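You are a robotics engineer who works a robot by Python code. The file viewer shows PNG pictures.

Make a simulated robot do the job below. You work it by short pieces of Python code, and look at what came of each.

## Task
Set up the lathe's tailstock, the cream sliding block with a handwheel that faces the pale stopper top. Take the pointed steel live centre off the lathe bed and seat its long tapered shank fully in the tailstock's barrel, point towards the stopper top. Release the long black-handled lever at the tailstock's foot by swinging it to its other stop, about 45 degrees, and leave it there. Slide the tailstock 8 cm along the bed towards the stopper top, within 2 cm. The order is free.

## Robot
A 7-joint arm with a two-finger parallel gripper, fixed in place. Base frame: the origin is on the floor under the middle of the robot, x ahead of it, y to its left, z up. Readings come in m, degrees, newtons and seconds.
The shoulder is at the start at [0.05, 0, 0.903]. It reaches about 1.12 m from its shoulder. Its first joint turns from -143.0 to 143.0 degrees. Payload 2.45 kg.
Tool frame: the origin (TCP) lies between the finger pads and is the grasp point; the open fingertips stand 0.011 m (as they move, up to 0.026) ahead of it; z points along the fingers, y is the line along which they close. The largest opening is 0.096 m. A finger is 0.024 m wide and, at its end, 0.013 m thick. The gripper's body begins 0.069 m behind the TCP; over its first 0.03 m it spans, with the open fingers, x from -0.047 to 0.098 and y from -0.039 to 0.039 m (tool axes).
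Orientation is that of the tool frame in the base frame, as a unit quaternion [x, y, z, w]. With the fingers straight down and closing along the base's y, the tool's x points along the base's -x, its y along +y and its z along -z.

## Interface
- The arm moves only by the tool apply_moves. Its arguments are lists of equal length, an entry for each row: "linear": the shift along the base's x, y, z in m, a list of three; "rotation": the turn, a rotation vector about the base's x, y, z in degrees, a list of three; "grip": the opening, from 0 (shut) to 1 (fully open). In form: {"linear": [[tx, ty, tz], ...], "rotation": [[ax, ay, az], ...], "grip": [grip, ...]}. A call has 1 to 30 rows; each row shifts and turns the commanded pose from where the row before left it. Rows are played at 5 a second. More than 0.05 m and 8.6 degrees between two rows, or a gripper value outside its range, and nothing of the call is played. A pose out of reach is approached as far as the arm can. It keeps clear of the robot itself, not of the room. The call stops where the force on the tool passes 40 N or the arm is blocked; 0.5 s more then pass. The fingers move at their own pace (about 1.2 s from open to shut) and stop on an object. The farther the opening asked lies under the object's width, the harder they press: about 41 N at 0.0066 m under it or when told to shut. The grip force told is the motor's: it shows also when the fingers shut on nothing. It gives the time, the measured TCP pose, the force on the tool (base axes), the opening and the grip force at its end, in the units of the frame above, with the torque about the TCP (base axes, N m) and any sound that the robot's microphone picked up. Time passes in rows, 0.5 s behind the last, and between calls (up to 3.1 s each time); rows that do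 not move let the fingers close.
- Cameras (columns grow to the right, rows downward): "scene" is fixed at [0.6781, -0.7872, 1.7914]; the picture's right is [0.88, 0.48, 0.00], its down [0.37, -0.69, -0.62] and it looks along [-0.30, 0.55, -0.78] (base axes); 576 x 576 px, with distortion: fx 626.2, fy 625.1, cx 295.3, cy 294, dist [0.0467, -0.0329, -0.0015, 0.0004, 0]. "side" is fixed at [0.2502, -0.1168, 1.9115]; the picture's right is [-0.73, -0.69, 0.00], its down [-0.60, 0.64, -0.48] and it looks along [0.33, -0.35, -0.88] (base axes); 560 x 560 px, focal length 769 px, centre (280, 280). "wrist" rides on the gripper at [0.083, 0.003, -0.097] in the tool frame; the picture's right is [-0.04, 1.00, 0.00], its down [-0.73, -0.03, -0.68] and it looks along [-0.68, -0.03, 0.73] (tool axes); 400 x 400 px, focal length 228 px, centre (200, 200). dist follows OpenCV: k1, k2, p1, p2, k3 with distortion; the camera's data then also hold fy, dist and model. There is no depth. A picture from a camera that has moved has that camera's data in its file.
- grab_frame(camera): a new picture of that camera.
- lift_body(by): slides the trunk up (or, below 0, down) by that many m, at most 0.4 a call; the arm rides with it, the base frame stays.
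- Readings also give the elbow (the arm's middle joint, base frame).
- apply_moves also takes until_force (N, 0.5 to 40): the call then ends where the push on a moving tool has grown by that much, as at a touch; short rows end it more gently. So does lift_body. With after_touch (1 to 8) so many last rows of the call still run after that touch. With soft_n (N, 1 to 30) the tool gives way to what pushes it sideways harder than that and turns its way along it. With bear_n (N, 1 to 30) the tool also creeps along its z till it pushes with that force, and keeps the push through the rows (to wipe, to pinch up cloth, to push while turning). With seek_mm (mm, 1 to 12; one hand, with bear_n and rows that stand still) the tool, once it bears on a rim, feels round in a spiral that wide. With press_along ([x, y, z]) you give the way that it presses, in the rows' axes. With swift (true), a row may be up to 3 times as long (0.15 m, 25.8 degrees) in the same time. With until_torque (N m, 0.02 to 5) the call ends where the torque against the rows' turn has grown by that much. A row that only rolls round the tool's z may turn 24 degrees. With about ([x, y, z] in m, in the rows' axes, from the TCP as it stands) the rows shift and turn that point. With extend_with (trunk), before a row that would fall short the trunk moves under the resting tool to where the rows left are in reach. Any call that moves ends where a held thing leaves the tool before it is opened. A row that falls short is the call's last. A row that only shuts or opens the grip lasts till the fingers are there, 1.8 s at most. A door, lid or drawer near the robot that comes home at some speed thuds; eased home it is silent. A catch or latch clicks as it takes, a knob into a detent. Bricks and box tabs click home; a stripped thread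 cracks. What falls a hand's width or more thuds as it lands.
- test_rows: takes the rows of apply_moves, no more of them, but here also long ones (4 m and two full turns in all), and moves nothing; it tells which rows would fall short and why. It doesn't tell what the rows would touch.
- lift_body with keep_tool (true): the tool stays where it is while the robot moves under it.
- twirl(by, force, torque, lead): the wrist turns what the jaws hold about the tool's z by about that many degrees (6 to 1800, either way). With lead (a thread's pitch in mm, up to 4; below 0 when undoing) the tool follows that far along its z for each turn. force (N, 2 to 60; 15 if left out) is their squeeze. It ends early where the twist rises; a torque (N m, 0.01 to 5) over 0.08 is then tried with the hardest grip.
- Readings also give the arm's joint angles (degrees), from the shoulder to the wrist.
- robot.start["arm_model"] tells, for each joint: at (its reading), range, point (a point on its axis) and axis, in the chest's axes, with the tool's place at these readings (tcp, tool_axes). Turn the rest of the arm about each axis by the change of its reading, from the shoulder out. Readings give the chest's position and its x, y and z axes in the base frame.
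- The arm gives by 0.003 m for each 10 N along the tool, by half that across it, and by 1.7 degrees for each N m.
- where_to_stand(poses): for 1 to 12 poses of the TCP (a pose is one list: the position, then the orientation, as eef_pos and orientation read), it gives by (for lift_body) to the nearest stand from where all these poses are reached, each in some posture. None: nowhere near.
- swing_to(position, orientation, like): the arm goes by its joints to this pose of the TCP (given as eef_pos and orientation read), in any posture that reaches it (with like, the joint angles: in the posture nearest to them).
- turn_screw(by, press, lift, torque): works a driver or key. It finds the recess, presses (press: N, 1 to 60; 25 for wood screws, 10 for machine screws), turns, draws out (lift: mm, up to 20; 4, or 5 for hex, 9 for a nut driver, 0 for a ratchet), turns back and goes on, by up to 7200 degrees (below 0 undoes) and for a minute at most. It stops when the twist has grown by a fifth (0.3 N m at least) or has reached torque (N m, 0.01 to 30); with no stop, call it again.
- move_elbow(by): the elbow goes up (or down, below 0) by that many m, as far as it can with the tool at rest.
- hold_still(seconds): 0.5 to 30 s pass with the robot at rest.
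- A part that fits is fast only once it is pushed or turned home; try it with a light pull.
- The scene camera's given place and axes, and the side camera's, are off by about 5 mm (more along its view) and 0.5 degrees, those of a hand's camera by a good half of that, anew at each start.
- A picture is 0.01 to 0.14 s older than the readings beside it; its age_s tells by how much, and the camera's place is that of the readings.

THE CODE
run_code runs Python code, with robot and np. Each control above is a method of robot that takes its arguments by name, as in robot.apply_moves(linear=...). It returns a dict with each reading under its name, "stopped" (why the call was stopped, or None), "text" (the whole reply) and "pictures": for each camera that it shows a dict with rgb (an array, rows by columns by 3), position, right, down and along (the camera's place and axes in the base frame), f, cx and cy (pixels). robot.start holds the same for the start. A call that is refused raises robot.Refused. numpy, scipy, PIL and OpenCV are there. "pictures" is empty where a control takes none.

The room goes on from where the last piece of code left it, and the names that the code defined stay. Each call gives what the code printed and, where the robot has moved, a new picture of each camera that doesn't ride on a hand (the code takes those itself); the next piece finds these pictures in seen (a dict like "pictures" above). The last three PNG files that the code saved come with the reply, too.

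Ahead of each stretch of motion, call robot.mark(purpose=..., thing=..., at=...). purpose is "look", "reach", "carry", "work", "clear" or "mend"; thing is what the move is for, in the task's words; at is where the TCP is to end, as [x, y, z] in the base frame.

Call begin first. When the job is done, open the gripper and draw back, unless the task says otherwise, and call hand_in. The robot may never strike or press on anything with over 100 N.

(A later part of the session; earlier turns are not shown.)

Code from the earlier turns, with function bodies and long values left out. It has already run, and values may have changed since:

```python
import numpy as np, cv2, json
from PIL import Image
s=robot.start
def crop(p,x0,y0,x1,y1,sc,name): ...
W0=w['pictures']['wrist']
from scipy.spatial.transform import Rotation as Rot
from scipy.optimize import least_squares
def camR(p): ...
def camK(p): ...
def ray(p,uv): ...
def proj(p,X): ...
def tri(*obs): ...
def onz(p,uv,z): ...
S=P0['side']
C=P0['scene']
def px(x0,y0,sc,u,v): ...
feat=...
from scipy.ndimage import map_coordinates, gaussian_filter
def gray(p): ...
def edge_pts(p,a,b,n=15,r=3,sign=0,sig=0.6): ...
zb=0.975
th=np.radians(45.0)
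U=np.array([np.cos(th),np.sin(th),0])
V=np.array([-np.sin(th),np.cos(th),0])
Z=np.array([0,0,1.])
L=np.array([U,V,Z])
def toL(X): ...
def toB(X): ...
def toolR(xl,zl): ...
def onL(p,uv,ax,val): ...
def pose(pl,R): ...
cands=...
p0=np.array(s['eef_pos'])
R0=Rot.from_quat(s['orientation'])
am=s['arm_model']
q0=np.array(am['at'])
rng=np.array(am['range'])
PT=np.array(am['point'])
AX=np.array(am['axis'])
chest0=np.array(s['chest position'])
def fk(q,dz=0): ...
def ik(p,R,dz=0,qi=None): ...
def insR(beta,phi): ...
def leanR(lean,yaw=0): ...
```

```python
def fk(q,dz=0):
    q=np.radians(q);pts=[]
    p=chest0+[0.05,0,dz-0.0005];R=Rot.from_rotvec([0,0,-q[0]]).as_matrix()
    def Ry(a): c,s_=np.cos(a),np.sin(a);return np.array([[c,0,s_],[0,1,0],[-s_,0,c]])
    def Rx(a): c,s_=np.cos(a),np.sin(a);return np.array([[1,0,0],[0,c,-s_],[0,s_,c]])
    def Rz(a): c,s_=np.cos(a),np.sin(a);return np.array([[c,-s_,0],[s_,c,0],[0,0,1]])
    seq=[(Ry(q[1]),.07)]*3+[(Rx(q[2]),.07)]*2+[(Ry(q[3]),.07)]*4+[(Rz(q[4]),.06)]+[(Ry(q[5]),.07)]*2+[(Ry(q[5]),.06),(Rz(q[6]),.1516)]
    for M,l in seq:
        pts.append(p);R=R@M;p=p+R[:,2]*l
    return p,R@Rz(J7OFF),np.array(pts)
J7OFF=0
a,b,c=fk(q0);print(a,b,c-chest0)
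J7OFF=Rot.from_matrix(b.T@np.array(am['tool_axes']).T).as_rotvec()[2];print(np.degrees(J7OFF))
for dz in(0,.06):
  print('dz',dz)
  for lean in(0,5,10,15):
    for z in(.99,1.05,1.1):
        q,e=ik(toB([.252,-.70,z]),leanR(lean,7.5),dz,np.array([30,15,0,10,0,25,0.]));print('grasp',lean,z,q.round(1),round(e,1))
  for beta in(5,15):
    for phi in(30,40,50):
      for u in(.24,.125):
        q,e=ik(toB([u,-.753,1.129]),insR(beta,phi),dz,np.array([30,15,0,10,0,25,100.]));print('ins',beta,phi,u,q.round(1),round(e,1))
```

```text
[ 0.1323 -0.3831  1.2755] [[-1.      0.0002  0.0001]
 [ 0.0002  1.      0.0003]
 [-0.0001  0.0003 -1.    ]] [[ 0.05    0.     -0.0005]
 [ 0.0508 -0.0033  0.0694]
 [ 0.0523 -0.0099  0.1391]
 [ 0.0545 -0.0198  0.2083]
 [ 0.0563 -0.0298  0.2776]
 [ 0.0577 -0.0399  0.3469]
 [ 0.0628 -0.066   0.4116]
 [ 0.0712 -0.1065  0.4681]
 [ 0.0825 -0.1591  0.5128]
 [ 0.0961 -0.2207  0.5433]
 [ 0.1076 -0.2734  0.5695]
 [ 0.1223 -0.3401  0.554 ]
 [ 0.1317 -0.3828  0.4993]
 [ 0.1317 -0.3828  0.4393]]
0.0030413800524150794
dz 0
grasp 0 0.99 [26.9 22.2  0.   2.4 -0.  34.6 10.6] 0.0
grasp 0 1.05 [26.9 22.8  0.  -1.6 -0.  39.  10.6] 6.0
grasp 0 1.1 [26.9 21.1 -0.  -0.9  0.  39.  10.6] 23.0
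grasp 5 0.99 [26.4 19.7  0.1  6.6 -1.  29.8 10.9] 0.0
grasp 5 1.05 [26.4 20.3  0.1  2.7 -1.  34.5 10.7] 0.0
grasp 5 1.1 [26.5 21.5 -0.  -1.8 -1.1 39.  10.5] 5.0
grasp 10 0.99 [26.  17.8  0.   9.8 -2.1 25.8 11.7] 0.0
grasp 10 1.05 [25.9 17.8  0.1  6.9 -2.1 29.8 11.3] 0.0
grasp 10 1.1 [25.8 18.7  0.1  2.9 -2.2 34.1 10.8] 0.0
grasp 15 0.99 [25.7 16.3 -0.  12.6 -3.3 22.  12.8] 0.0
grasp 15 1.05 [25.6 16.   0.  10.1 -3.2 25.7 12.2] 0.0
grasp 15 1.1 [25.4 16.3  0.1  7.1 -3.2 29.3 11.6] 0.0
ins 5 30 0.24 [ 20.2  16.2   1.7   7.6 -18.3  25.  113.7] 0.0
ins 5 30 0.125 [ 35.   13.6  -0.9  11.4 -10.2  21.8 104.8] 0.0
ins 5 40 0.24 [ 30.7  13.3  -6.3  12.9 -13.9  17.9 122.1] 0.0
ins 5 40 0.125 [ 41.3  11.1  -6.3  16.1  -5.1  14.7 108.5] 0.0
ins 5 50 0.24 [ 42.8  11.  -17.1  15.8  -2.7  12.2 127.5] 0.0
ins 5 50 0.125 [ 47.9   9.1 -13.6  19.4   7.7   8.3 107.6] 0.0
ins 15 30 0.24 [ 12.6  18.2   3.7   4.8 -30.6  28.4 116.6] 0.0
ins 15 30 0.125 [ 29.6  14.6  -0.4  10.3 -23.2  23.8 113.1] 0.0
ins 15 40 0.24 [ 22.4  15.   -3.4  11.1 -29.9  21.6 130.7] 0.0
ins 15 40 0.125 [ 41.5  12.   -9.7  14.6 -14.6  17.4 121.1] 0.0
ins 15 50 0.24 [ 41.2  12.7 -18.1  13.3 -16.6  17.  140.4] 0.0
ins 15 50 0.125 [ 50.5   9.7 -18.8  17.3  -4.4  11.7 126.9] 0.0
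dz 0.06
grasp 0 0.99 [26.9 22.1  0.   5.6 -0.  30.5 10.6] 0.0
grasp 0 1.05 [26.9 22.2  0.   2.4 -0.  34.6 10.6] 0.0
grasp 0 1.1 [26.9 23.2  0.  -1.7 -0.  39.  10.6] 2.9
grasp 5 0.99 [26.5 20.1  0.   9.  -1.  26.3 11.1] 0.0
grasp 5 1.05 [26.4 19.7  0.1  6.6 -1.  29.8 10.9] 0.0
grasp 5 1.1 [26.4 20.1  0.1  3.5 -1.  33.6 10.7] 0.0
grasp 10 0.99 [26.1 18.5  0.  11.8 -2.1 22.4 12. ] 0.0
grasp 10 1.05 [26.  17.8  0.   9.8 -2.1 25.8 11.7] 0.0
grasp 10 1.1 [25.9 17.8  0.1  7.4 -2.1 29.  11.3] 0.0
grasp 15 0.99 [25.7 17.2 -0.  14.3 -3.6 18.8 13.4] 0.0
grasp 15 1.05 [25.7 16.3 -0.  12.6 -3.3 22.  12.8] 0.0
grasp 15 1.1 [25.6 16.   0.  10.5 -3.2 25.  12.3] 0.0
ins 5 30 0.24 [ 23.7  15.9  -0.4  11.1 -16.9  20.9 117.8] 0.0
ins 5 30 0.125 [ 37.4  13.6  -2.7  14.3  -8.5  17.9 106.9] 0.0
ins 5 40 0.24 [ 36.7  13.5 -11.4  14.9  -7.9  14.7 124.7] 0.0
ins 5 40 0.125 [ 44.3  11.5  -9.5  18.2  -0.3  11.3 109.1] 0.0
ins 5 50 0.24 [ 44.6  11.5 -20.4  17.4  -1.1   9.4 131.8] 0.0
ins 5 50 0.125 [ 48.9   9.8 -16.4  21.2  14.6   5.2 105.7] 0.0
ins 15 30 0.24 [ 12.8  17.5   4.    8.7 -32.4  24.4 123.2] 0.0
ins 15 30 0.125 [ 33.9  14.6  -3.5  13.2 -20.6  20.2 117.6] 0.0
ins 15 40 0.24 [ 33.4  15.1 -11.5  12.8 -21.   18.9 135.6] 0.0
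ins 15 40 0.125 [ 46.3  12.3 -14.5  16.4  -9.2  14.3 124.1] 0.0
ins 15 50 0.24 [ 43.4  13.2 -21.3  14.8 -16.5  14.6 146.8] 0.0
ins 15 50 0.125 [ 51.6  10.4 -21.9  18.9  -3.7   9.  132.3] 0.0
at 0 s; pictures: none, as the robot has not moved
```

```python
for nm,uv in [('banjo foot near',px(410,375,8,487,207)),('banjo foot slot',px(410,375,8,645,497)),('banjo foot far',px(410,375,8,775,730))]:
    print(nm,toL(onz(C,uv,.975)))
for nm,uv in [('headL',px(410,375,8,215,330)),('headR',px(410,375,8,378,258)),('tip',feat['tip'][1])]:
    print(nm,toL(onz(C,uv,.991)))
for nm,uv in [('headL',px(100,235,8,296,735)),('headR',px(100,235,8,492,725)),('tip',feat['tip'][0])]:
    print(nm,toL(onz(S,uv,.991)))
from scipy.interpolate import CubicSpline, PchipInterpolator
from scipy.spatial.transform import RotationSpline, Slerp
last=s
def cur(): return np.array(last['eef_pos']),Rot.from_quat(last['orientation'])
def path(wps,g0,g1,vmax=.04,wmax=7.,start=None,ease=True,gspan=(0,1)):
    p,R=cur() if start is None else start
    Ps=np.array([p]+[toB(w[0]) for w in wps]);Rs=Rot.concatenate([R]+[w[1] for w in wps])
    d=[max(np.linalg.norm(Ps[i+1]-Ps[i])/vmax,np.degrees((Rs[i+1]*Rs[i].inv()).magnitude())/wmax,1e-3) for i in range(len(wps))]
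    T=np.r_[0,np.cumsum(d)]
    fp=PchipInterpolator(T,toL(Ps));rv=(Rs*Rs[0].inv()).as_rotvec();fr=PchipInterpolator(T,rv)
    n=int(np.ceil(T[-1]))+(2 if ease else 0)
    while True:
        w=np.ones(n)
        if ease and n>=4: w[0]=w[-1]=.35;w[1]=w[-2]=.75
        t=np.r_[0,np.cumsum(w)]/w.sum()*T[-1]
        P=toB(fp(t));RR=Rot.from_rotvec(fr(t))*Rs[0]
        lin=np.diff(P,axis=0);rot=np.degrees((RR[1:]*RR[:-1].inv()).as_rotvec())
        if np.linalg.norm(lin,axis=1).max()<min(.049,vmax*1.25) and np.linalg.norm(rot,axis=1).max()<8.5:break
        n+=1
    k=np.clip((np.arange(1,n+1)/n-gspan[0])/(gspan[1]-gspan[0]),0,1)
    return dict(linear=lin.tolist(),rotation=rot.tolist(),grip=(g0+(g1-g0)*k).tolist()),P,RR
LOG=[]
def show(r):
    global last
    last=r;LOG.append(r)
    print(r['text']);print('L pos',toL(r['eef_pos']),'F_L',toL(r['ft_force']),'T_L',toL(r['wrist_torque']))
def go(rows,**k):
    r=robot.apply_moves(**rows,**k);show(r);return r
def grab(c): return robot.grab_frame(camera=c)['pictures'][c]
rows,P,RR=path([([.13,-.60,1.19],leanR(12,15)),([.248,-.682,1.075],leanR(6,7.5))],1,.54,gspan=(.3,.9))
print(len(P),toL(P));print(robot.test_rows(**rows)['text'])
```

```text
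banjo foot near [ 0.2954 -0.6778  0.975 ]
banjo foot slot [ 0.296  -0.7374  0.975 ]
banjo foot far [ 0.2969 -0.7822  0.975 ]
headL [ 0.2314 -0.6937  0.991 ]
headR [ 0.265  -0.6887  0.991 ]
tip [ 0.244  -0.6517  0.991 ]
headL [ 0.2697 -0.6963  0.991 ]
headR [ 0.2375 -0.6971  0.991 ]
tip [ 0.2484 -0.6551  0.991 ]
18 [[-0.1772 -0.3643  1.2743]
 [-0.1657 -0.3736  1.2742]
 [-0.1412 -0.3931  1.273 ]
 [-0.1093 -0.4184  1.2697]
 [-0.0781 -0.443   1.2646]
 [-0.0476 -0.4668  1.2579]
 [-0.0177 -0.4898  1.2497]
 [ 0.0116 -0.5122  1.2402]
 [ 0.0402 -0.5338  1.2297]
 [ 0.0682 -0.5547  1.2183]
 [ 0.0957 -0.575   1.2062]
 [ 0.1226 -0.5946  1.1936]
 [ 0.1488 -0.6135  1.179 ]
 [ 0.1742 -0.6315  1.1587]
 [ 0.1987 -0.6486  1.1341]
 [ 0.2225 -0.6649  1.1066]
 [ 0.24   -0.6766  1.0851]
 [ 0.248  -0.682   1.075 ]]
every row is in reach
at 0 s; pictures: scene, side
```

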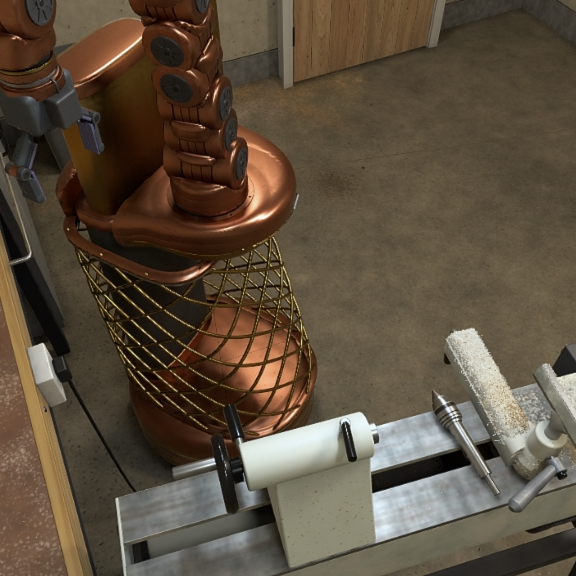

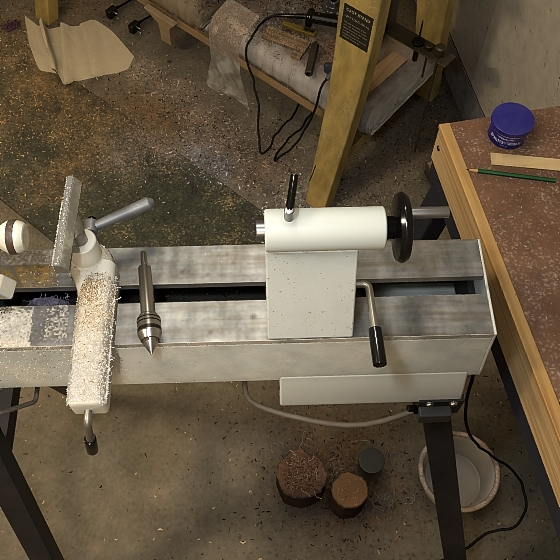

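```python
robot.mark(purpose='reach',thing='live centre',at=toB([.251,-.695,.991]).tolist())
rows,P,RR=path([([.205,-.635,1.15],leanR(11,11))],1,.54,gspan=(.3,.95))
go(rows)
W1=grab('wrist');S1=grab('side');C1=grab('scene');r1=last
crop(W1,0,0,400,400,2.5,'a.png')
print(toL(P[-1]),np.degrees((cur()[1]*RR[-1].inv()).as_rotvec()))
for k in('tip','tail','barrel_end','quill_lock_top'): print(k,proj(W1,tri((S,feat[k][0]),(C,feat[k][1]))[0])*2.5)
```

```text
time: 3.6
eef_pos: [0.5938, -0.3026, 1.1501]
orientation: [0.291, 0.952, -0.026, 0.089]
ft_force: [-0.4, -0.5, 0.5]
wrist_torque: [0.0, 0.0, 0.02]
width: 0.0533
grip_force: 0.0
joint angles: [60.7, 12.1, -17.6, 6.5, 28.3, 32.9, 6.3]
elbow: [0.3483, -0.1687, 1.3831]
joints allow a turn about the tool's z of: [160.0, -190.0]
trunk travel left (down, up): [-0.563, 0.077]
chest position: [0.0008, -0.0003, 0.9879]
chest axes: [[1.0, 0.0001, -0.0001], [-0.0001, 1.0, 0.0], [0.0001, 0.0, 1.0]]
L pos [ 0.2059 -0.6339  1.1501] F_L [-0.6364 -0.0707  0.5   ] T_L [0.   0.   0.02]
[ 0.205 -0.635  1.15 ] [0.3094 0.2236 0.0188]
tip [[585.4421 224.3372]]
tail [[549.3028 455.1432]]
barrel_end [[203.266  601.3907]]
quill_lock_top [[ 33.5477 714.3403]]
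at 4 s; pictures: scene, side, a.png
```

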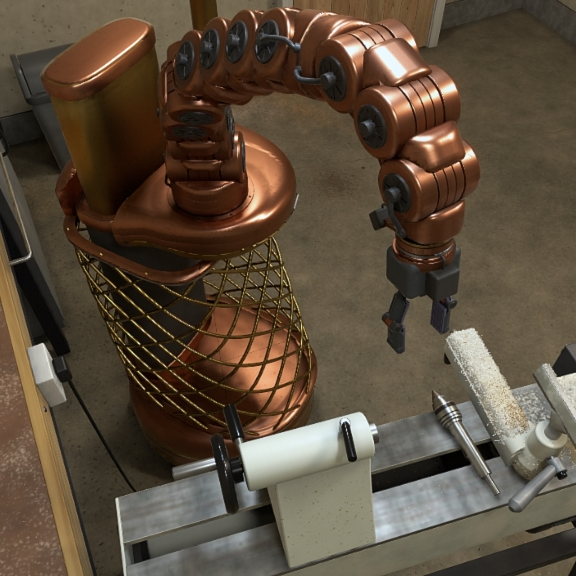

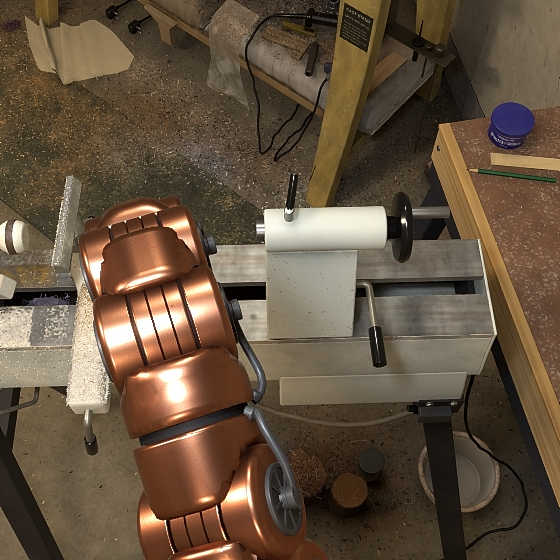

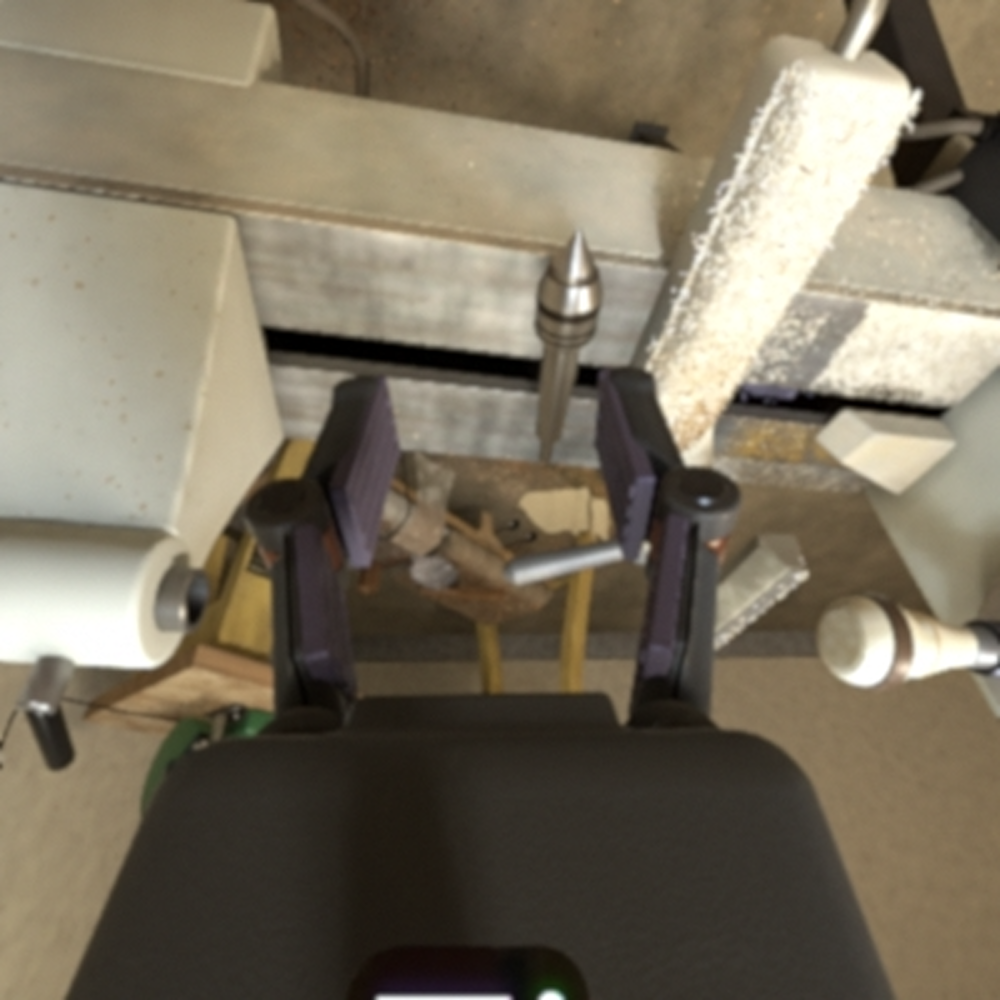

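```python
def gcrop(p,x0,y0,x1,y1,sc,name,gam=1.,pts=None,lines=None):
    im=(255*(p['rgb'][y0:y1,x0:x1]/255.)**gam).astype(np.uint8)
    c=cv2.resize(im,None,fx=sc,fy=sc,interpolation=cv2.INTER_CUBIC)
    if pts is not None:
        for q in np.atleast_2d(pts):
            cv2.circle(c,(int((q[0]-x0)*sc),int((q[1]-y0)*sc)),3,(255,0,0),-1)
    if lines is not None:
        for l in lines:
            cv2.polylines(c,[((np.array(l)-[x0,y0])*sc).round().astype(np.int32)],False,(0,255,0),1,cv2.LINE_AA)
    Image.fromarray(c).save(name)
gcrop(C1,370,240,475,365,8,'a.png',.7)
gcrop(W1,90,80,310,250,5,'b.png',.8)
gcrop(W1,0,190,110,320,8,'c.png',1.2)
p,R=cur()
print('cam in tool',R.inv().apply(W1['position']-p),R.inv().apply(camR(W1)))
print('cam in tool0',R0.inv().apply(W0['position']-p0),R0.inv().apply(camR(W0)))
```

```text
cam in tool [ 0.0825  0.0023 -0.0969] [[-0.042   0.9991  0.001 ]
 [-0.7323 -0.0301 -0.6804]
 [-0.6797 -0.0293  0.7329]]
cam in tool0 [ 0.083   0.0046 -0.0982] [[-0.0395  0.9992 -0.0012]
 [-0.7354 -0.0299 -0.677 ]
 [-0.6765 -0.0258  0.736 ]]
at 4 s; pictures: a.png, b.png, c.png
```

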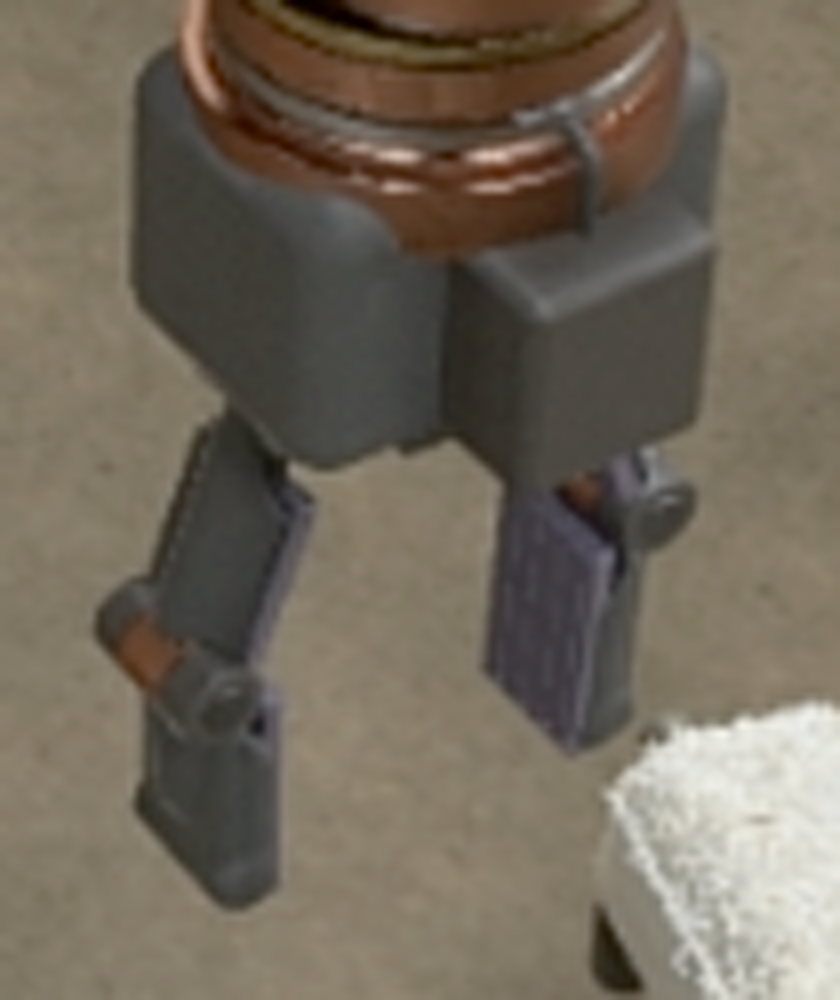

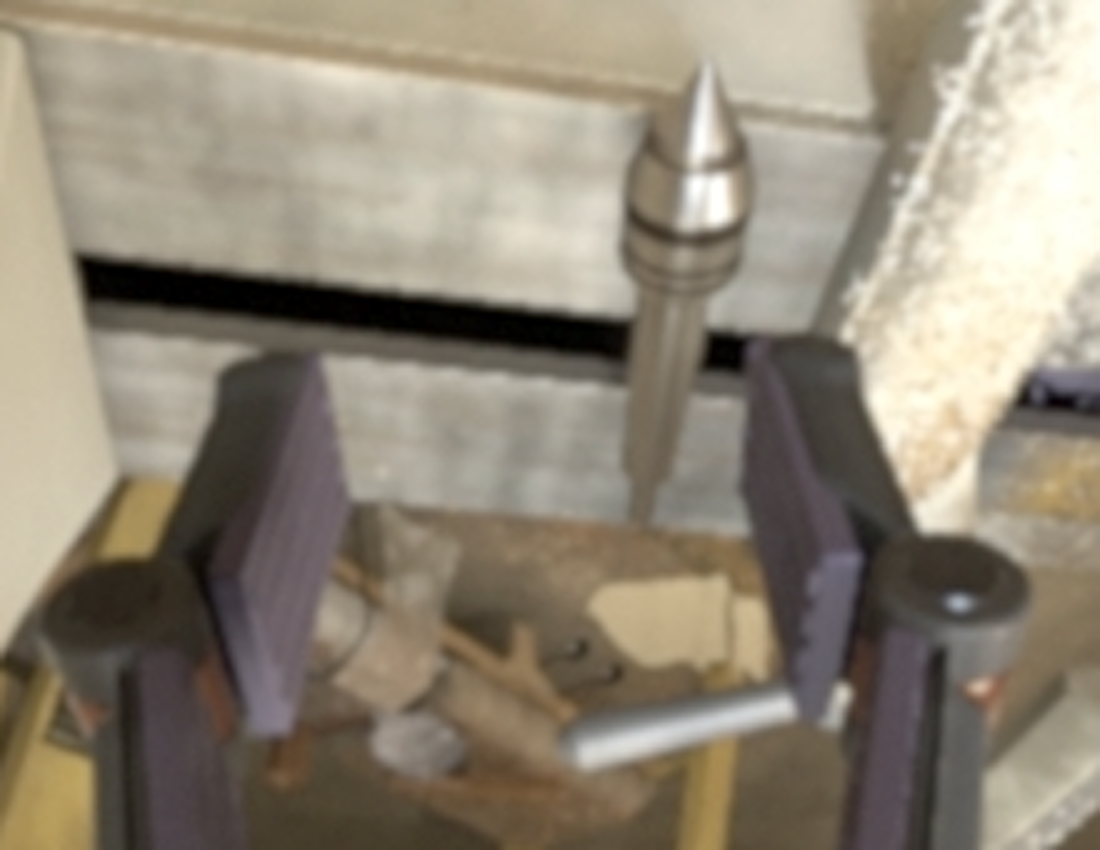

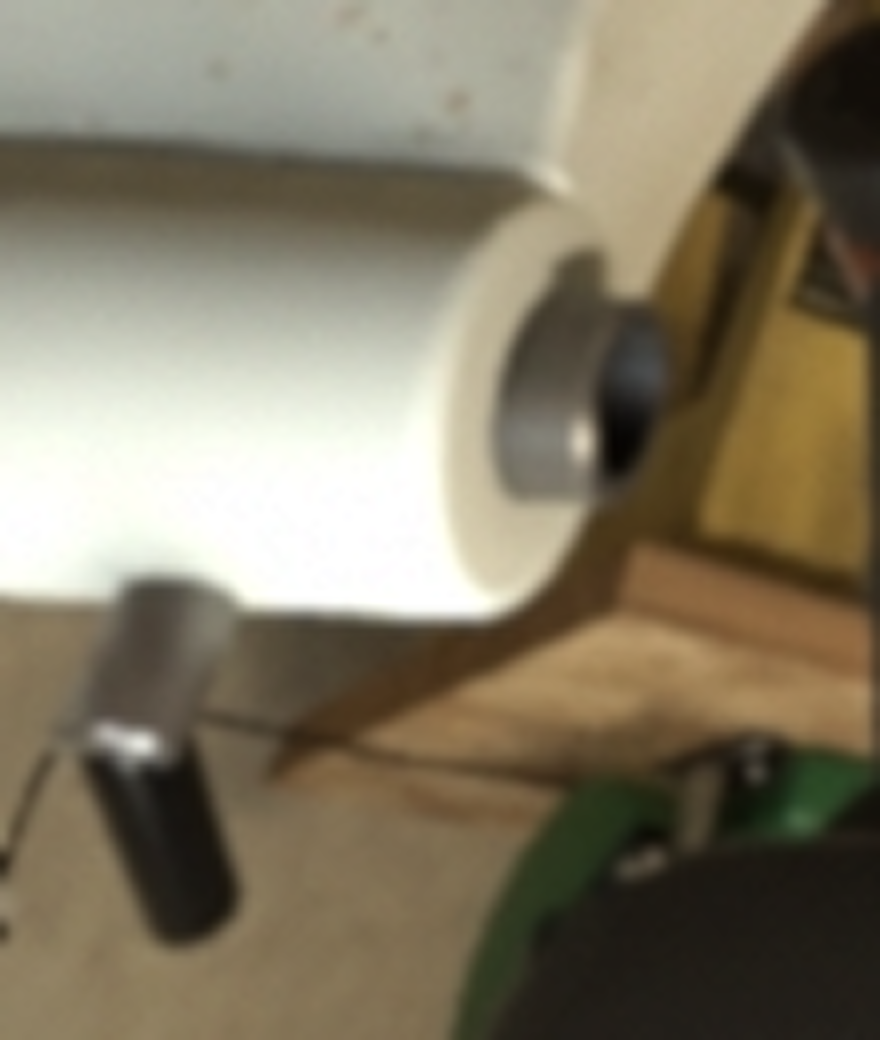

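```python
class BA:
    def __init__(s): s.p={};s.prior={};s.res=[];s.shots={}
    def add(s,n,v,sig=None):
        s.p[n]=np.atleast_1d(np.array(v,float))
        if sig is not None: s.prior[n]=(s.p[n].copy(),np.array(sig,float))
    def solve(s,verbose=True):
        names=list(s.p);sz=np.cumsum([0]+[len(s.p[n]) for n in names])
        def un(x): return {n:x[sz[i]:sz[i+1]] for i,n in enumerate(names)}
        def f(x):
            p=un(x);p['_c']={}
            return np.concatenate([(p[n]-m)/sg for n,(m,sg) in s.prior.items()]+[np.ravel(fn(p)) for _,fn in s.res])
        r=least_squares(f,np.concatenate([s.p[n] for n in names]),loss='soft_l1',f_scale=2,x_scale=1e-3,max_nfev=40)
        s.p=un(r.x);s.cov=np.linalg.pinv(r.jac.T@r.jac);s.sd=un(np.sqrt(np.diag(s.cov)));s.idx={n:slice(sz[i],sz[i+1]) for i,n in enumerate(names)}
        p=dict(s.p);p['_c']={}
        if verbose: print('  '.join('%s:%.1f'%(n,np.sqrt(np.mean(np.ravel(fn(p))**2))) for n,fn in s.res))
ba=BA();d2r=np.pi/180
ba.add('S',np.zeros(6),[.004,.004,.007]+[.4*d2r]*3);ba.add('C',np.zeros(6),[.004,.004,.007]+[.4*d2r]*3);ba.add('W',np.zeros(6),[.002,.002,.003]+[.3*d2r]*3)
Wt=np.array([.0828,.003,-.0973]);WR=Rot.from_matrix((R.inv().apply(camR(W1))+R0.inv().apply(camR(W0))).T/2).as_matrix()
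def addshot(k,r,W):
    # tool pose: mean of the reading and of what the wrist camera's place implies
    Ra=Rot.from_quat(r['orientation']);pa=np.array(r['eef_pos'])
    Rb=Rot.from_matrix(camR(W).T@WR.T);pb=W['position']-Rb.apply(Wt)
    ba.shots[k]=((pa+pb)/2,Rot.concatenate([Ra,Rb]).mean().as_matrix())
    ba.add('T%d'%k,np.zeros(6),[.0005]*3+[.12*d2r]*3)
def rod(v): return cv2.Rodrigues(np.array(v,float))[0]
def tool(p,k):
    a,b=ba.shots[k];d=p['T%d'%k];return a+d[:3],rod(d[3:])@b
def cam(p,c):
    if '_c' in p and c in p['_c']: return p['_c'][c]
    if c in('S','C'):
        q=S if c=='S' else C;o=q['position'];M=camR(q).T;d=p[c]
    else:
        a,b=tool(p,c);o=a+b@Wt;M=b@WR;d=p['W']
    out=(L@(o+M@d[:3]),L@M@rod(d[3:]))
    if '_c' in p:p['_c'][c]=out
    return out
def pic(c): return S if c=='S' else C if c=='C' else W0
def norm(c,uv):
    K,D=camK(pic(c));x=cv2.undistortPoints(np.array(uv,float).reshape(-1,1,2),K,D)[:,0];return np.c_[x,np.ones(len(x))]
def fixed(c,rgb=None):
    o,M=cam(ba.p,c);q=dict(pic(c));M=L.T@M;q.update(position=L.T@o,right=M[:,0],down=M[:,1],along=M[:,2])
    if rgb is not None:q['rgb']=rgb['rgb']
    return q
def obs_pt(name,c,uv,fn,sig=.6):
    x=norm(c,uv)[0];f=pic(c)['f']
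    def r(p):
        o,M=cam(p,c);X=M.T@(fn(p)-o);return (X[:2]/X[2]-x[:2])*f/sig
    ba.res.append((name+'@'+str(c),r))
def obs_line(name,c,uvs,fn,sig=.4):
    # fn -> point, direction, radius (silhouette of a cylinder)
    x=norm(c,uvs);f=pic(c)['f'];w=sig*np.sqrt(max(1,len(x)/2))
    def r(p):
        o,M=cam(p,c);a,d,rad=fn(p);D=x@M.T;n=np.cross(D,d);nn=np.linalg.norm(n,axis=1);dist=(n@(a-o))/nn
        t=(np.cross(a-o,d)@n.T)/nn**2
        if callable(rad):
            sa=(np.cross(a-o,D)*n).sum(1)/nn**2;return (np.abs(dist)-rad(sa))/t*f/w
        return ((np.abs(dist)-rad) if rad else dist)/t*f/w
    ba.res.append((name+'@'+str(c),r))
addshot(0,s,W0);addshot(1,r1,W1)
def P_(n): return lambda p:p[n]
for k,(a,b) in feat.items():
    if k=='barrel_end':continue
    ba.add(k,toL(tri((S,a),(C,b))[0]));sg=.5 if k in('tip','tail') else 1.
    obs_pt(k,'S',a,P_(k),sg);obs_pt(k,'C',b,P_(k),sg)
obs_pt('tip',1,px(90,80,5,708,55),P_('tip'),.6)
obs_pt('qlt',1,px(0,190,8,125,748),P_('quill_lock_top'),2)
ba.add('yaw',0);ba.add('v0',-.753);ba.add('zb',.975);ba.add('hw',.075);ba.add('sw',.015);ba.add('za',1.129);ba.add('rh',.026);ba.add('rq',.013);ba.add('ub',.106);ba.add('uend',-.212)
def bed(p,u,dv,z):
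    y=p['yaw'][0];return np.array([.106+(u-.106)*np.cos(y)-dv*np.sin(y),p['v0'][0]+(u-.106)*np.sin(y)+dv*np.cos(y),z])
def bdir(p): y=p['yaw'][0];return np.array([np.cos(y),np.sin(y),0])
def bedline(w,sg): return lambda p:(bed(p,0,sg*p[w][0],p['zb'][0]),bdir(p),0)
def axline(rn): return lambda p:(bed(p,0,0,p['za'][0]),bdir(p),p[rn][0])
mouth=lambda p:bed(p,p['ub'][0],0,p['za'][0])
obs_pt('mouth','S',feat['barrel_end'][0],mouth,.7);obs_pt('mouth','C',px(160,370,4,866,251),mouth,.8);obs_pt('mouth',1,px(0,190,8,626,404),mouth,.8)
corner=lambda p:bed(p,p['uend'][0],p['hw'][0],p['zb'][0])
obs_pt('corner','S',px(430,215,7,458,835),corner);obs_pt('corner','C',px(100,470,8,133,224),corner)
def fin(k,x,y,zn): 
    def f(p):
        a,b=tool(p,k);return L@(a+b@np.array([x*p['pw'][0],y,p[zn][0]]))
    return f
ba.add('pw',.011,.001);ba.add('ft0',.011,.001);ba.add('ft1',.022,.004);ba.add('fb1',-.012,.01)
h=.0533/2
obs_pt('fR+',1,px(90,80,5,749,340),fin(1,1,h,'ft1'),1);obs_pt('fL+',1,px(90,80,5,321,353),fin(1,1,-h,'ft1'),1)
obs_pt('fR-',1,px(90,80,5,741,487),fin(1,-1,h,'ft1'),1.5);obs_pt('fL-',1,px(90,80,5,353,500),fin(1,-1,-h,'ft1'),1.5)
obs_pt('bR+',1,px(90,80,5,825,555),fin(1,1,h,'fb1'),1.5);obs_pt('bL+',1,px(90,80,5,240,572),fin(1,1,-h,'fb1'),1.5)
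obs_pt('fR+','C',px(370,240,8,483,668),fin(1,1,h,'ft1'),.6);obs_pt('fR-','C',px(370,240,8,570,757),fin(1,-1,h,'ft1'),.6)
obs_pt('bR-','C',px(370,240,8,598,556),fin(1,-1,h,'fb1'),.8)
obs_pt('f0R+','C',px(0,40,6,506,640),fin(0,1,.048,'ft0'),1);obs_pt('f0R-','C',px(0,40,6,591,686),fin(0,-1,.048,'ft0'),1)
EDG={}
def addedge(name,c,im,a,b,fn,r=3,sign=0,sig=.4,n=10):
    e=edge_pts(im,a,b,r=r,sign=sign,n=n);EDG.setdefault(id(im),[]).append(e);obs_line(name,c,e,fn,sig)
addedge('far','S',S,(155,247),(260,244.5),bedline('hw',-1));addedge('far2','S',S,(415,240.5),(440,240),bedline('hw',-1),r=2)
addedge('sn','S',S,(162,302),(262,300.3),bedline('sw',1));addedge('sn2','S',S,(456,294.2),(472,294),bedline('sw',1),r=2)
addedge('near','C',C,(122,497),(205,474),bedline('hw',1));addedge('near2','C',C,(382,424),(430,412),bedline('hw',1))
addedge('sf','C',C,(150,560),(270,525),bedline('sw',-1));addedge('sf2','C',C,(376,491),(465,466),bedline('sw',-1))
addedge('sn',1,W1,px(90,80,5,100,258),px(90,80,5,610,321),bedline('sw',1),sig=.5)
addedge('far',1,W1,px(90,80,5,440,510),px(90,80,5,735,535),bedline('hw',-1),sig=.5)
addedge('hT','S',S,px(220,150,4,330,232),px(220,150,4,640,225),axline('rh'))
addedge('hB','S',S,px(220,150,4,565,399),px(220,150,4,640,398),axline('rh'),sig=.6)
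addedge('hT','C',C,px(160,370,4,350,287),px(160,370,4,780,170),axline('rh'))
addedge('hB','C',C,px(160,370,4,372,482),px(160,370,4,420,470),axline('rh'),sig=.6)
addedge('hT',1,W1,px(0,190,8,260,611),px(0,190,8,460,619),axline('rh'),sig=.7)
obs_line('q',1,[px(0,190,8,620,300),px(0,190,8,550,501)],axline('rq'),.6)
obs_line('q','S',[px(220,150,4,160,279),px(220,150,4,160,367)],axline('rq'),.6)
obs_line('q','C',[px(160,370,4,848,214),px(160,370,4,865,292)],axline('rq'),.6)
ba.solve()
def rep(*ns):
    for n in ns or ba.p: print(n,ba.p[n],ba.sd[n])
rep()
```

```text
tip@S:0.3  tip@C:0.2  tail@S:0.2  tail@C:0.2  lever_end@S:0.0  lever_end@C:0.0  lever_handle_start@S:0.2  lever_handle_start@C:0.2  quill_lock_end@S:0.3  quill_lock_end@C:0.3  quill_lock_top@S:0.3  quill_lock_top@C:0.4  crank_end@S:0.2  crank_end@C:0.2  tip@1:0.1  qlt@1:0.8  mouth@S:0.2  mouth@C:1.0  mouth@1:0.1  corner@S:0.4  corner@C:0.5  fR+@1:0.6  fL+@1:0.4  fR-@1:0.4  fL-@1:0.1  bR+@1:1.7  bL+@1:1.7  fR+@C:0.3  fR-@C:0.4  bR-@C:0.9  f0R+@C:0.5  f0R-@C:0.9  far@S:0.2  far2@S:0.2  sn@S:0.2  sn2@S:0.2  near@C:0.2  near2@C:0.1  sf@C:0.2  sf2@C:0.1  sn@1:0.3  far@1:0.8  hT@S:0.2  hB@S:0.5  hT@C:0.4  hB@C:0.4  hT@1:0.1  q@1:0.6  q@S:1.4  q@C:2.3
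S [-0.0003  0.0034 -0.0024  0.0027  0.0038 -0.0007] [0.0031 0.0028 0.0032 0.0029 0.0032 0.0028]
C [ 0.0013  0.003   0.0072  0.0058  0.0015 -0.0024] [0.0027 0.0023 0.0022 0.0028 0.0031 0.0026]
W [ 0.0019  0.0024 -0.0041  0.0042 -0.0018 -0.0023] [0.0008 0.0014 0.0015 0.0047 0.0044 0.0036]
T0 [ 0.     -0.     -0.0001 -0.0001  0.     -0.0001] [0.0005 0.0005 0.0005 0.0021 0.0021 0.0021]
T1 [-0.     -0.      0.0001 -0.0004  0.001  -0.0003] [0.0005 0.0005 0.0005 0.0021 0.0021 0.002 ]
tip [ 0.2442 -0.6512  0.9975] [0.001  0.0009 0.0029]
tail [ 0.2649 -0.8123  0.986 ] [0.0012 0.0013 0.0031]
lever_end [-0.043 -0.616  1.033] [0.0013 0.0014 0.0032]
lever_handle_start [-0.0416 -0.6642  1.0337] [0.0014 0.0014 0.0032]
quill_lock_end [ 0.0581 -0.7936  1.1828] [0.0013 0.0013 0.0025]
quill_lock_top [ 0.0661 -0.7494  1.1754] [0.0012 0.0012 0.0022]
crank_end [-0.1213 -0.7496  1.1645] [0.0016 0.0014 0.0025]
yaw [0.0006] [0.0031]
v0 [-0.7504] [0.0009]
zb [0.9795] [0.0029]
hw [0.0747] [0.0006]
sw [0.0139] [0.0005]
za [1.1329] [0.0021]
rh [0.0257] [0.0002]
rq [0.0122] [0.0003]
ub [0.1048] [0.001]
uend [-0.2096] [0.002]
pw [0.0118] [0.0004]
ft0 [0.0113] [0.001]
ft1 [0.024] [0.002]
fb1 [-0.0187] [0.002]
at 4 s; pictures: none, as the robot has not moved
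```

```python
tip=ba.p['tip'];tail=ba.p['tail'];ca=(tip-tail)/np.linalg.norm(tip-tail)
head=tip-ca*.045;print(head,ca)
Rg=leanR(6,7.3);zg=toL(Rg.apply([0,0,1]))
rows,P,RR=path([(head-zg*.068,Rg)],.54,.54,vmax=.03)
go(rows)
W2=grab('wrist');S2=grab('side');C2=grab('scene');r2=last
addshot(2,r2,W2)
print(toL(P[-1]),np.degrees((cur()[1]*RR[-1].inv()).as_rotvec()))
def circ(c,a,r,n=40):
    a=a/np.linalg.norm(a);e1=np.cross(a,[0,0,1.]);e1/=np.linalg.norm(e1);e2=np.cross(a,e1);t=np.linspace(0,2*np.pi,n)
    return c+r*(np.cos(t)[:,None]*e1+np.sin(t)[:,None]*e2)
prof=[(.022,.0115),(.034,.0163),(.054,.0163),(.062,.0095),(.138,.0085),(.1628,.004)]
def centre_lines(q,tip,ca): return [proj(q,toB(circ(tip-ca*a,ca,r))) for a,r in prof]
q=fixed(2,W2);gcrop(q,100,90,300,290,5,'a.png',.9,pts=proj(q,toB([tip,tail])),lines=centre_lines(q,tip,ca))
gcrop(W2,0,0,400,400,2.5,'b.png',.9)
gcrop(C2,400,330,520,460,8,'c.png',.7)
```

```text
[ 0.2499 -0.6957  0.9943] [-0.1272  0.9894  0.0706]
time: 5.3
eef_pos: [0.6631, -0.3125, 1.0619]
orientation: [0.323, 0.945, -0.015, 0.052]
ft_force: [-0.2, 0.3, 0.0]
wrist_torque: [0.01, -0.03, 0.0]
width: 0.0533
grip_force: 0.0
joint angles: [47.1, 19.7, -12.3, 1.9, 11.5, 34.8, 16.3]
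elbow: [0.4237, -0.21, 1.2974]
joints allow a turn about the tool's z of: [160.0, -190.0]
trunk travel left (down, up): [-0.563, 0.077]
chest position: [-0.0003, 0.0004, 0.9869]
chest axes: [[1.0, -0.0002, 0.0], [0.0002, 1.0, 0.0], [0.0, 0.0, 1.0]]
L pos [ 0.2479 -0.6899  1.0619] F_L [0.0707 0.3536 0.    ] T_L [-0.0141 -0.0283  0.    ]
[ 0.249  -0.6887  1.062 ] [ 0.1173 -0.3392 -0.025 ]
at 5 s; pictures: scene, side, a.png, b.png, c.png
```

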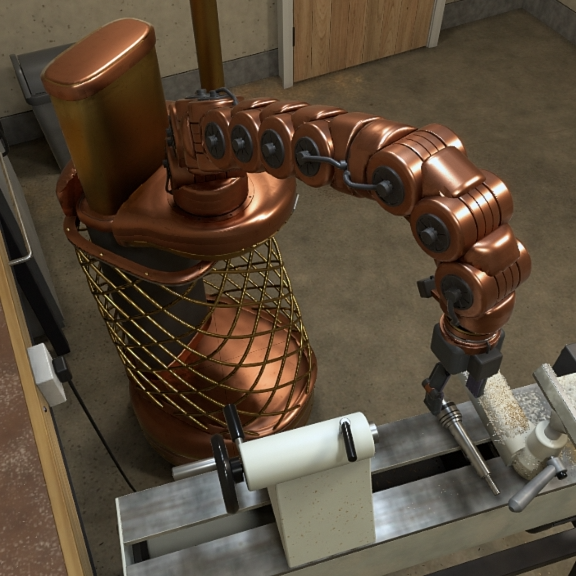

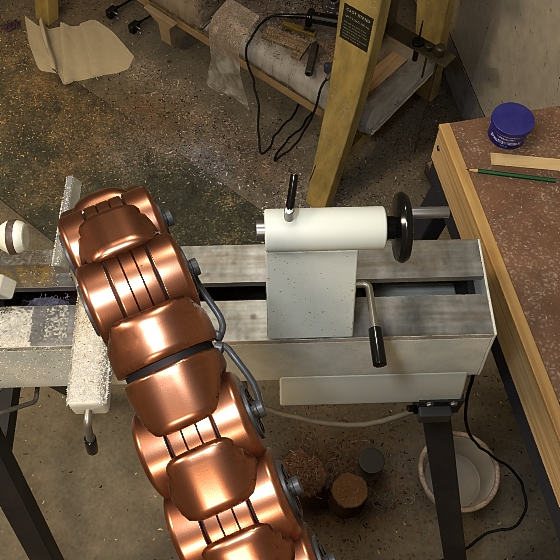

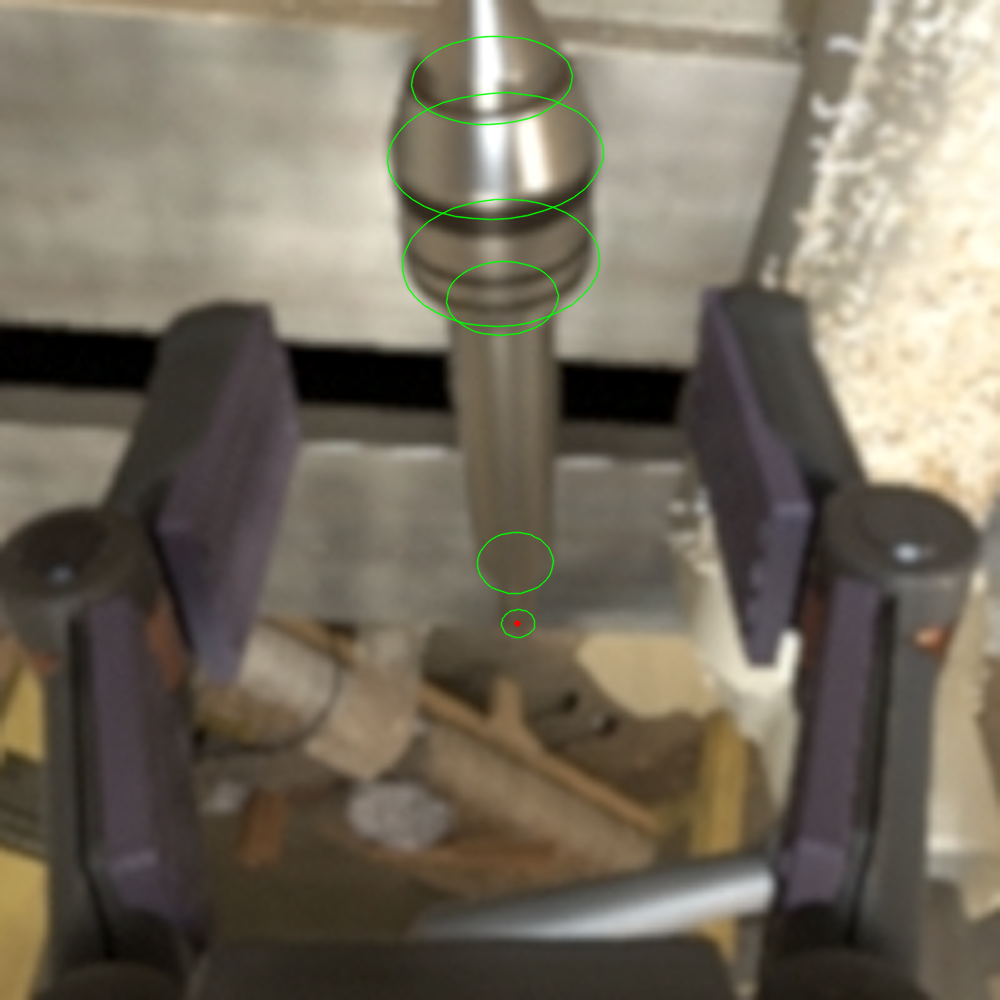

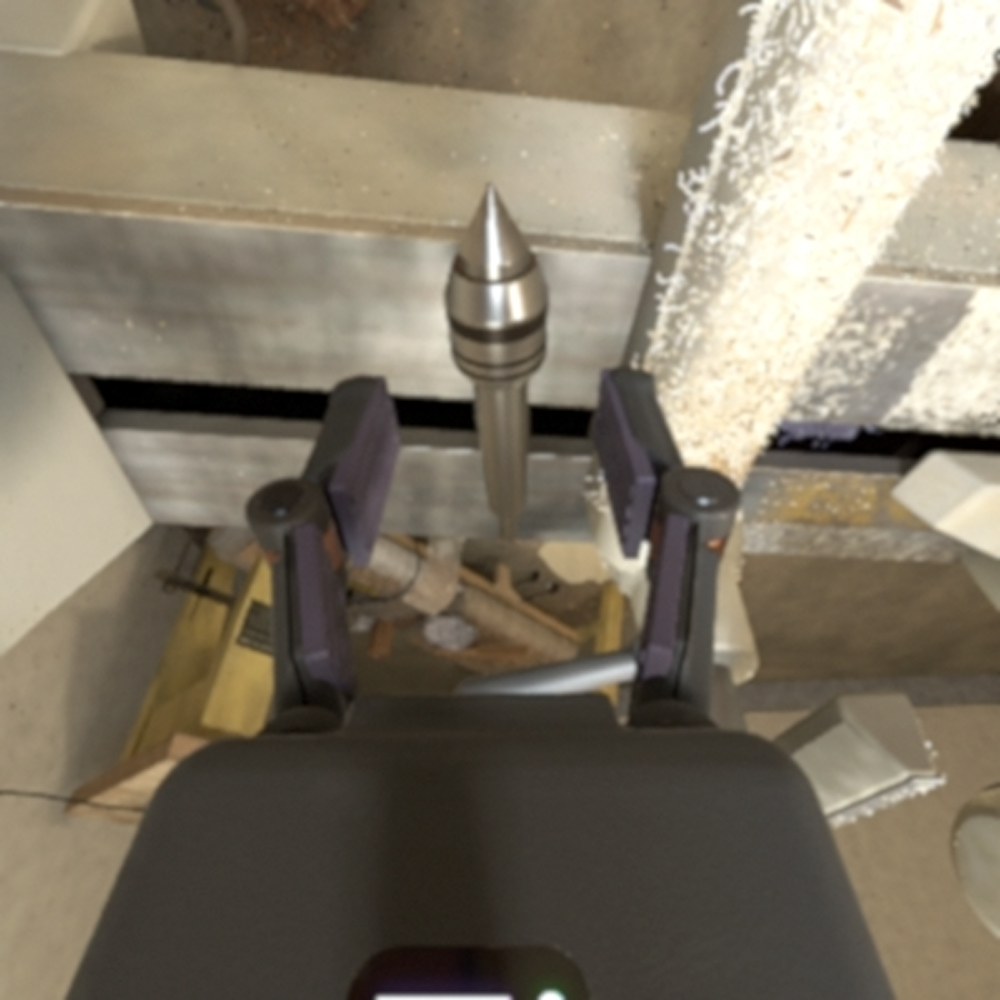

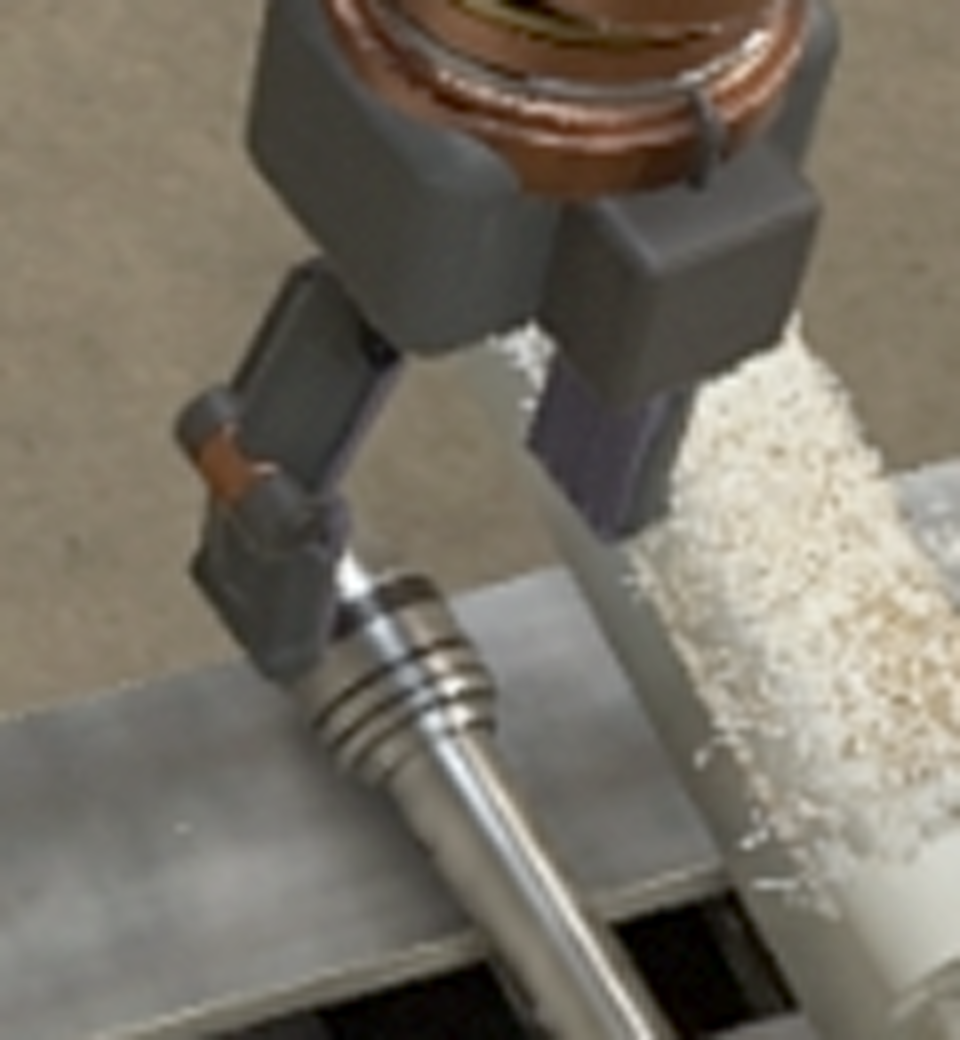

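```python
obs_pt('tip',2,px(0,0,2.5,490.5,180),P_('tip'),.6)
addedge('sn',2,W2,px(0,0,2.5,105,376),px(0,0,2.5,320,392),bedline('sw',1),sig=.6)
addedge('sn',2,W2,px(0,0,2.5,870,430),px(0,0,2.5,990,438),bedline('sw',1),sig=1)
addedge('far',2,W2,px(0,0,2.5,165,524),px(0,0,2.5,245,528),bedline('hw',-1),sig=.7)
addedge('far',2,W2,px(0,0,2.5,410,536),px(0,0,2.5,490,539),bedline('hw',-1),sig=.7)
obs_line('near',2,[px(0,0,2.5,100,213),px(0,0,2.5,600,251)],bedline('hw',1),1)
obs_pt('fR+','C',px(400,330,8,526,445),fin(2,1,h,'ft1'),.6);obs_pt('fR-','C',px(400,330,8,609,546),fin(2,-1,h,'ft1'),.6)
ba.add('ubj',.294)
bj=lambda p:bed(p,p['ubj'][0],p['hw'][0],p['zb'][0])
obs_pt('bj','C',px(400,330,8,566,565),bj,.7);obs_pt('bj',1,px(90,80,5,884,138),bj,1);obs_pt('bj',2,px(100,90,5,802,62),bj,1)
ba.solve();rep('W','tip','tail','zb','za','v0','ub','yaw','ft1','T1','T2')
tip=ba.p['tip'];tail=ba.p['tail'];ca=(tip-tail)/np.linalg.norm(tip-tail);print(ca)
q=fixed('C');gcrop(q,410,375,530,505,8,'a.png',.9,pts=proj(q,toB([tip,tail])),lines=centre_lines(q,tip,ca))
q=fixed('S');gcrop(q,100,235,200,365,8,'b.png',.9,pts=proj(q,toB([tip,tail])),lines=centre_lines(q,tip,ca))
a,b=tool(ba.p,2);print(toL(a),'head in tool',b.T@(toB(tip-ca*.045)-a),b.T@toB(ca))
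```

```text
tip@S:0.3  tip@C:0.2  tail@S:0.2  tail@C:0.2  lever_end@S:0.0  lever_end@C:0.0  lever_handle_start@S:0.2  lever_handle_start@C:0.2  quill_lock_end@S:0.3  quill_lock_end@C:0.3  quill_lock_top@S:0.3  quill_lock_top@C:0.4  crank_end@S:0.3  crank_end@C:0.3  tip@1:0.3  qlt@1:0.8  mouth@S:0.2  mouth@C:1.0  mouth@1:0.1  corner@S:0.2  corner@C:0.5  fR+@1:0.6  fL+@1:0.4  fR-@1:0.3  fL-@1:0.1  bR+@1:1.7  bL+@1:1.6  fR+@C:0.3  fR-@C:0.6  bR-@C:0.8  f0R+@C:0.5  f0R-@C:0.9  far@S:0.2  far2@S:0.2  sn@S:0.2  sn2@S:0.2  near@C:0.2  near2@C:0.1  sf@C:0.2  sf2@C:0.1  sn@1:0.3  far@1:0.8  hT@S:0.2  hB@S:0.5  hT@C:0.4  hB@C:0.4  hT@1:0.1  q@1:0.6  q@S:1.4  q@C:2.3  tip@2:0.3  sn@2:0.2  sn@2:0.4  far@2:0.3  far@2:0.7  near@2:0.8  fR+@C:0.1  fR-@C:0.4  bj@C:0.2  bj@1:0.7  bj@2:0.3
W [ 0.0022  0.0025 -0.0039  0.0042 -0.0034 -0.003 ] [0.0007 0.0013 0.0013 0.0039 0.0041 0.0028]
tip [ 0.2438 -0.6508  0.9979] [0.0006 0.0007 0.0024]
tail [ 0.2645 -0.8119  0.9866] [0.001  0.001  0.0026]
zb [0.9795] [0.0023]
za [1.1332] [0.0019]
v0 [-0.7502] [0.0007]
ub [0.1047] [0.0008]
yaw [0.001] [0.0027]
ft1 [0.0237] [0.0019]
T1 [-0.0002 -0.      0.0001 -0.0002  0.0011 -0.0004] [0.0004 0.0004 0.0004 0.0019 0.002  0.002 ]
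T2 [ 0.0002  0.      0.0001 -0.0004  0.0001  0.    ] [0.0004 0.0004 0.0005 0.002  0.002  0.002 ]
[-0.1268  0.9895  0.0694]
[ 0.2481 -0.6898  1.0617] head in tool [0.0017 0.0005 0.0671] [ 0.984   0.0014 -0.1779]
at 5 s; pictures: a.png, b.png
```

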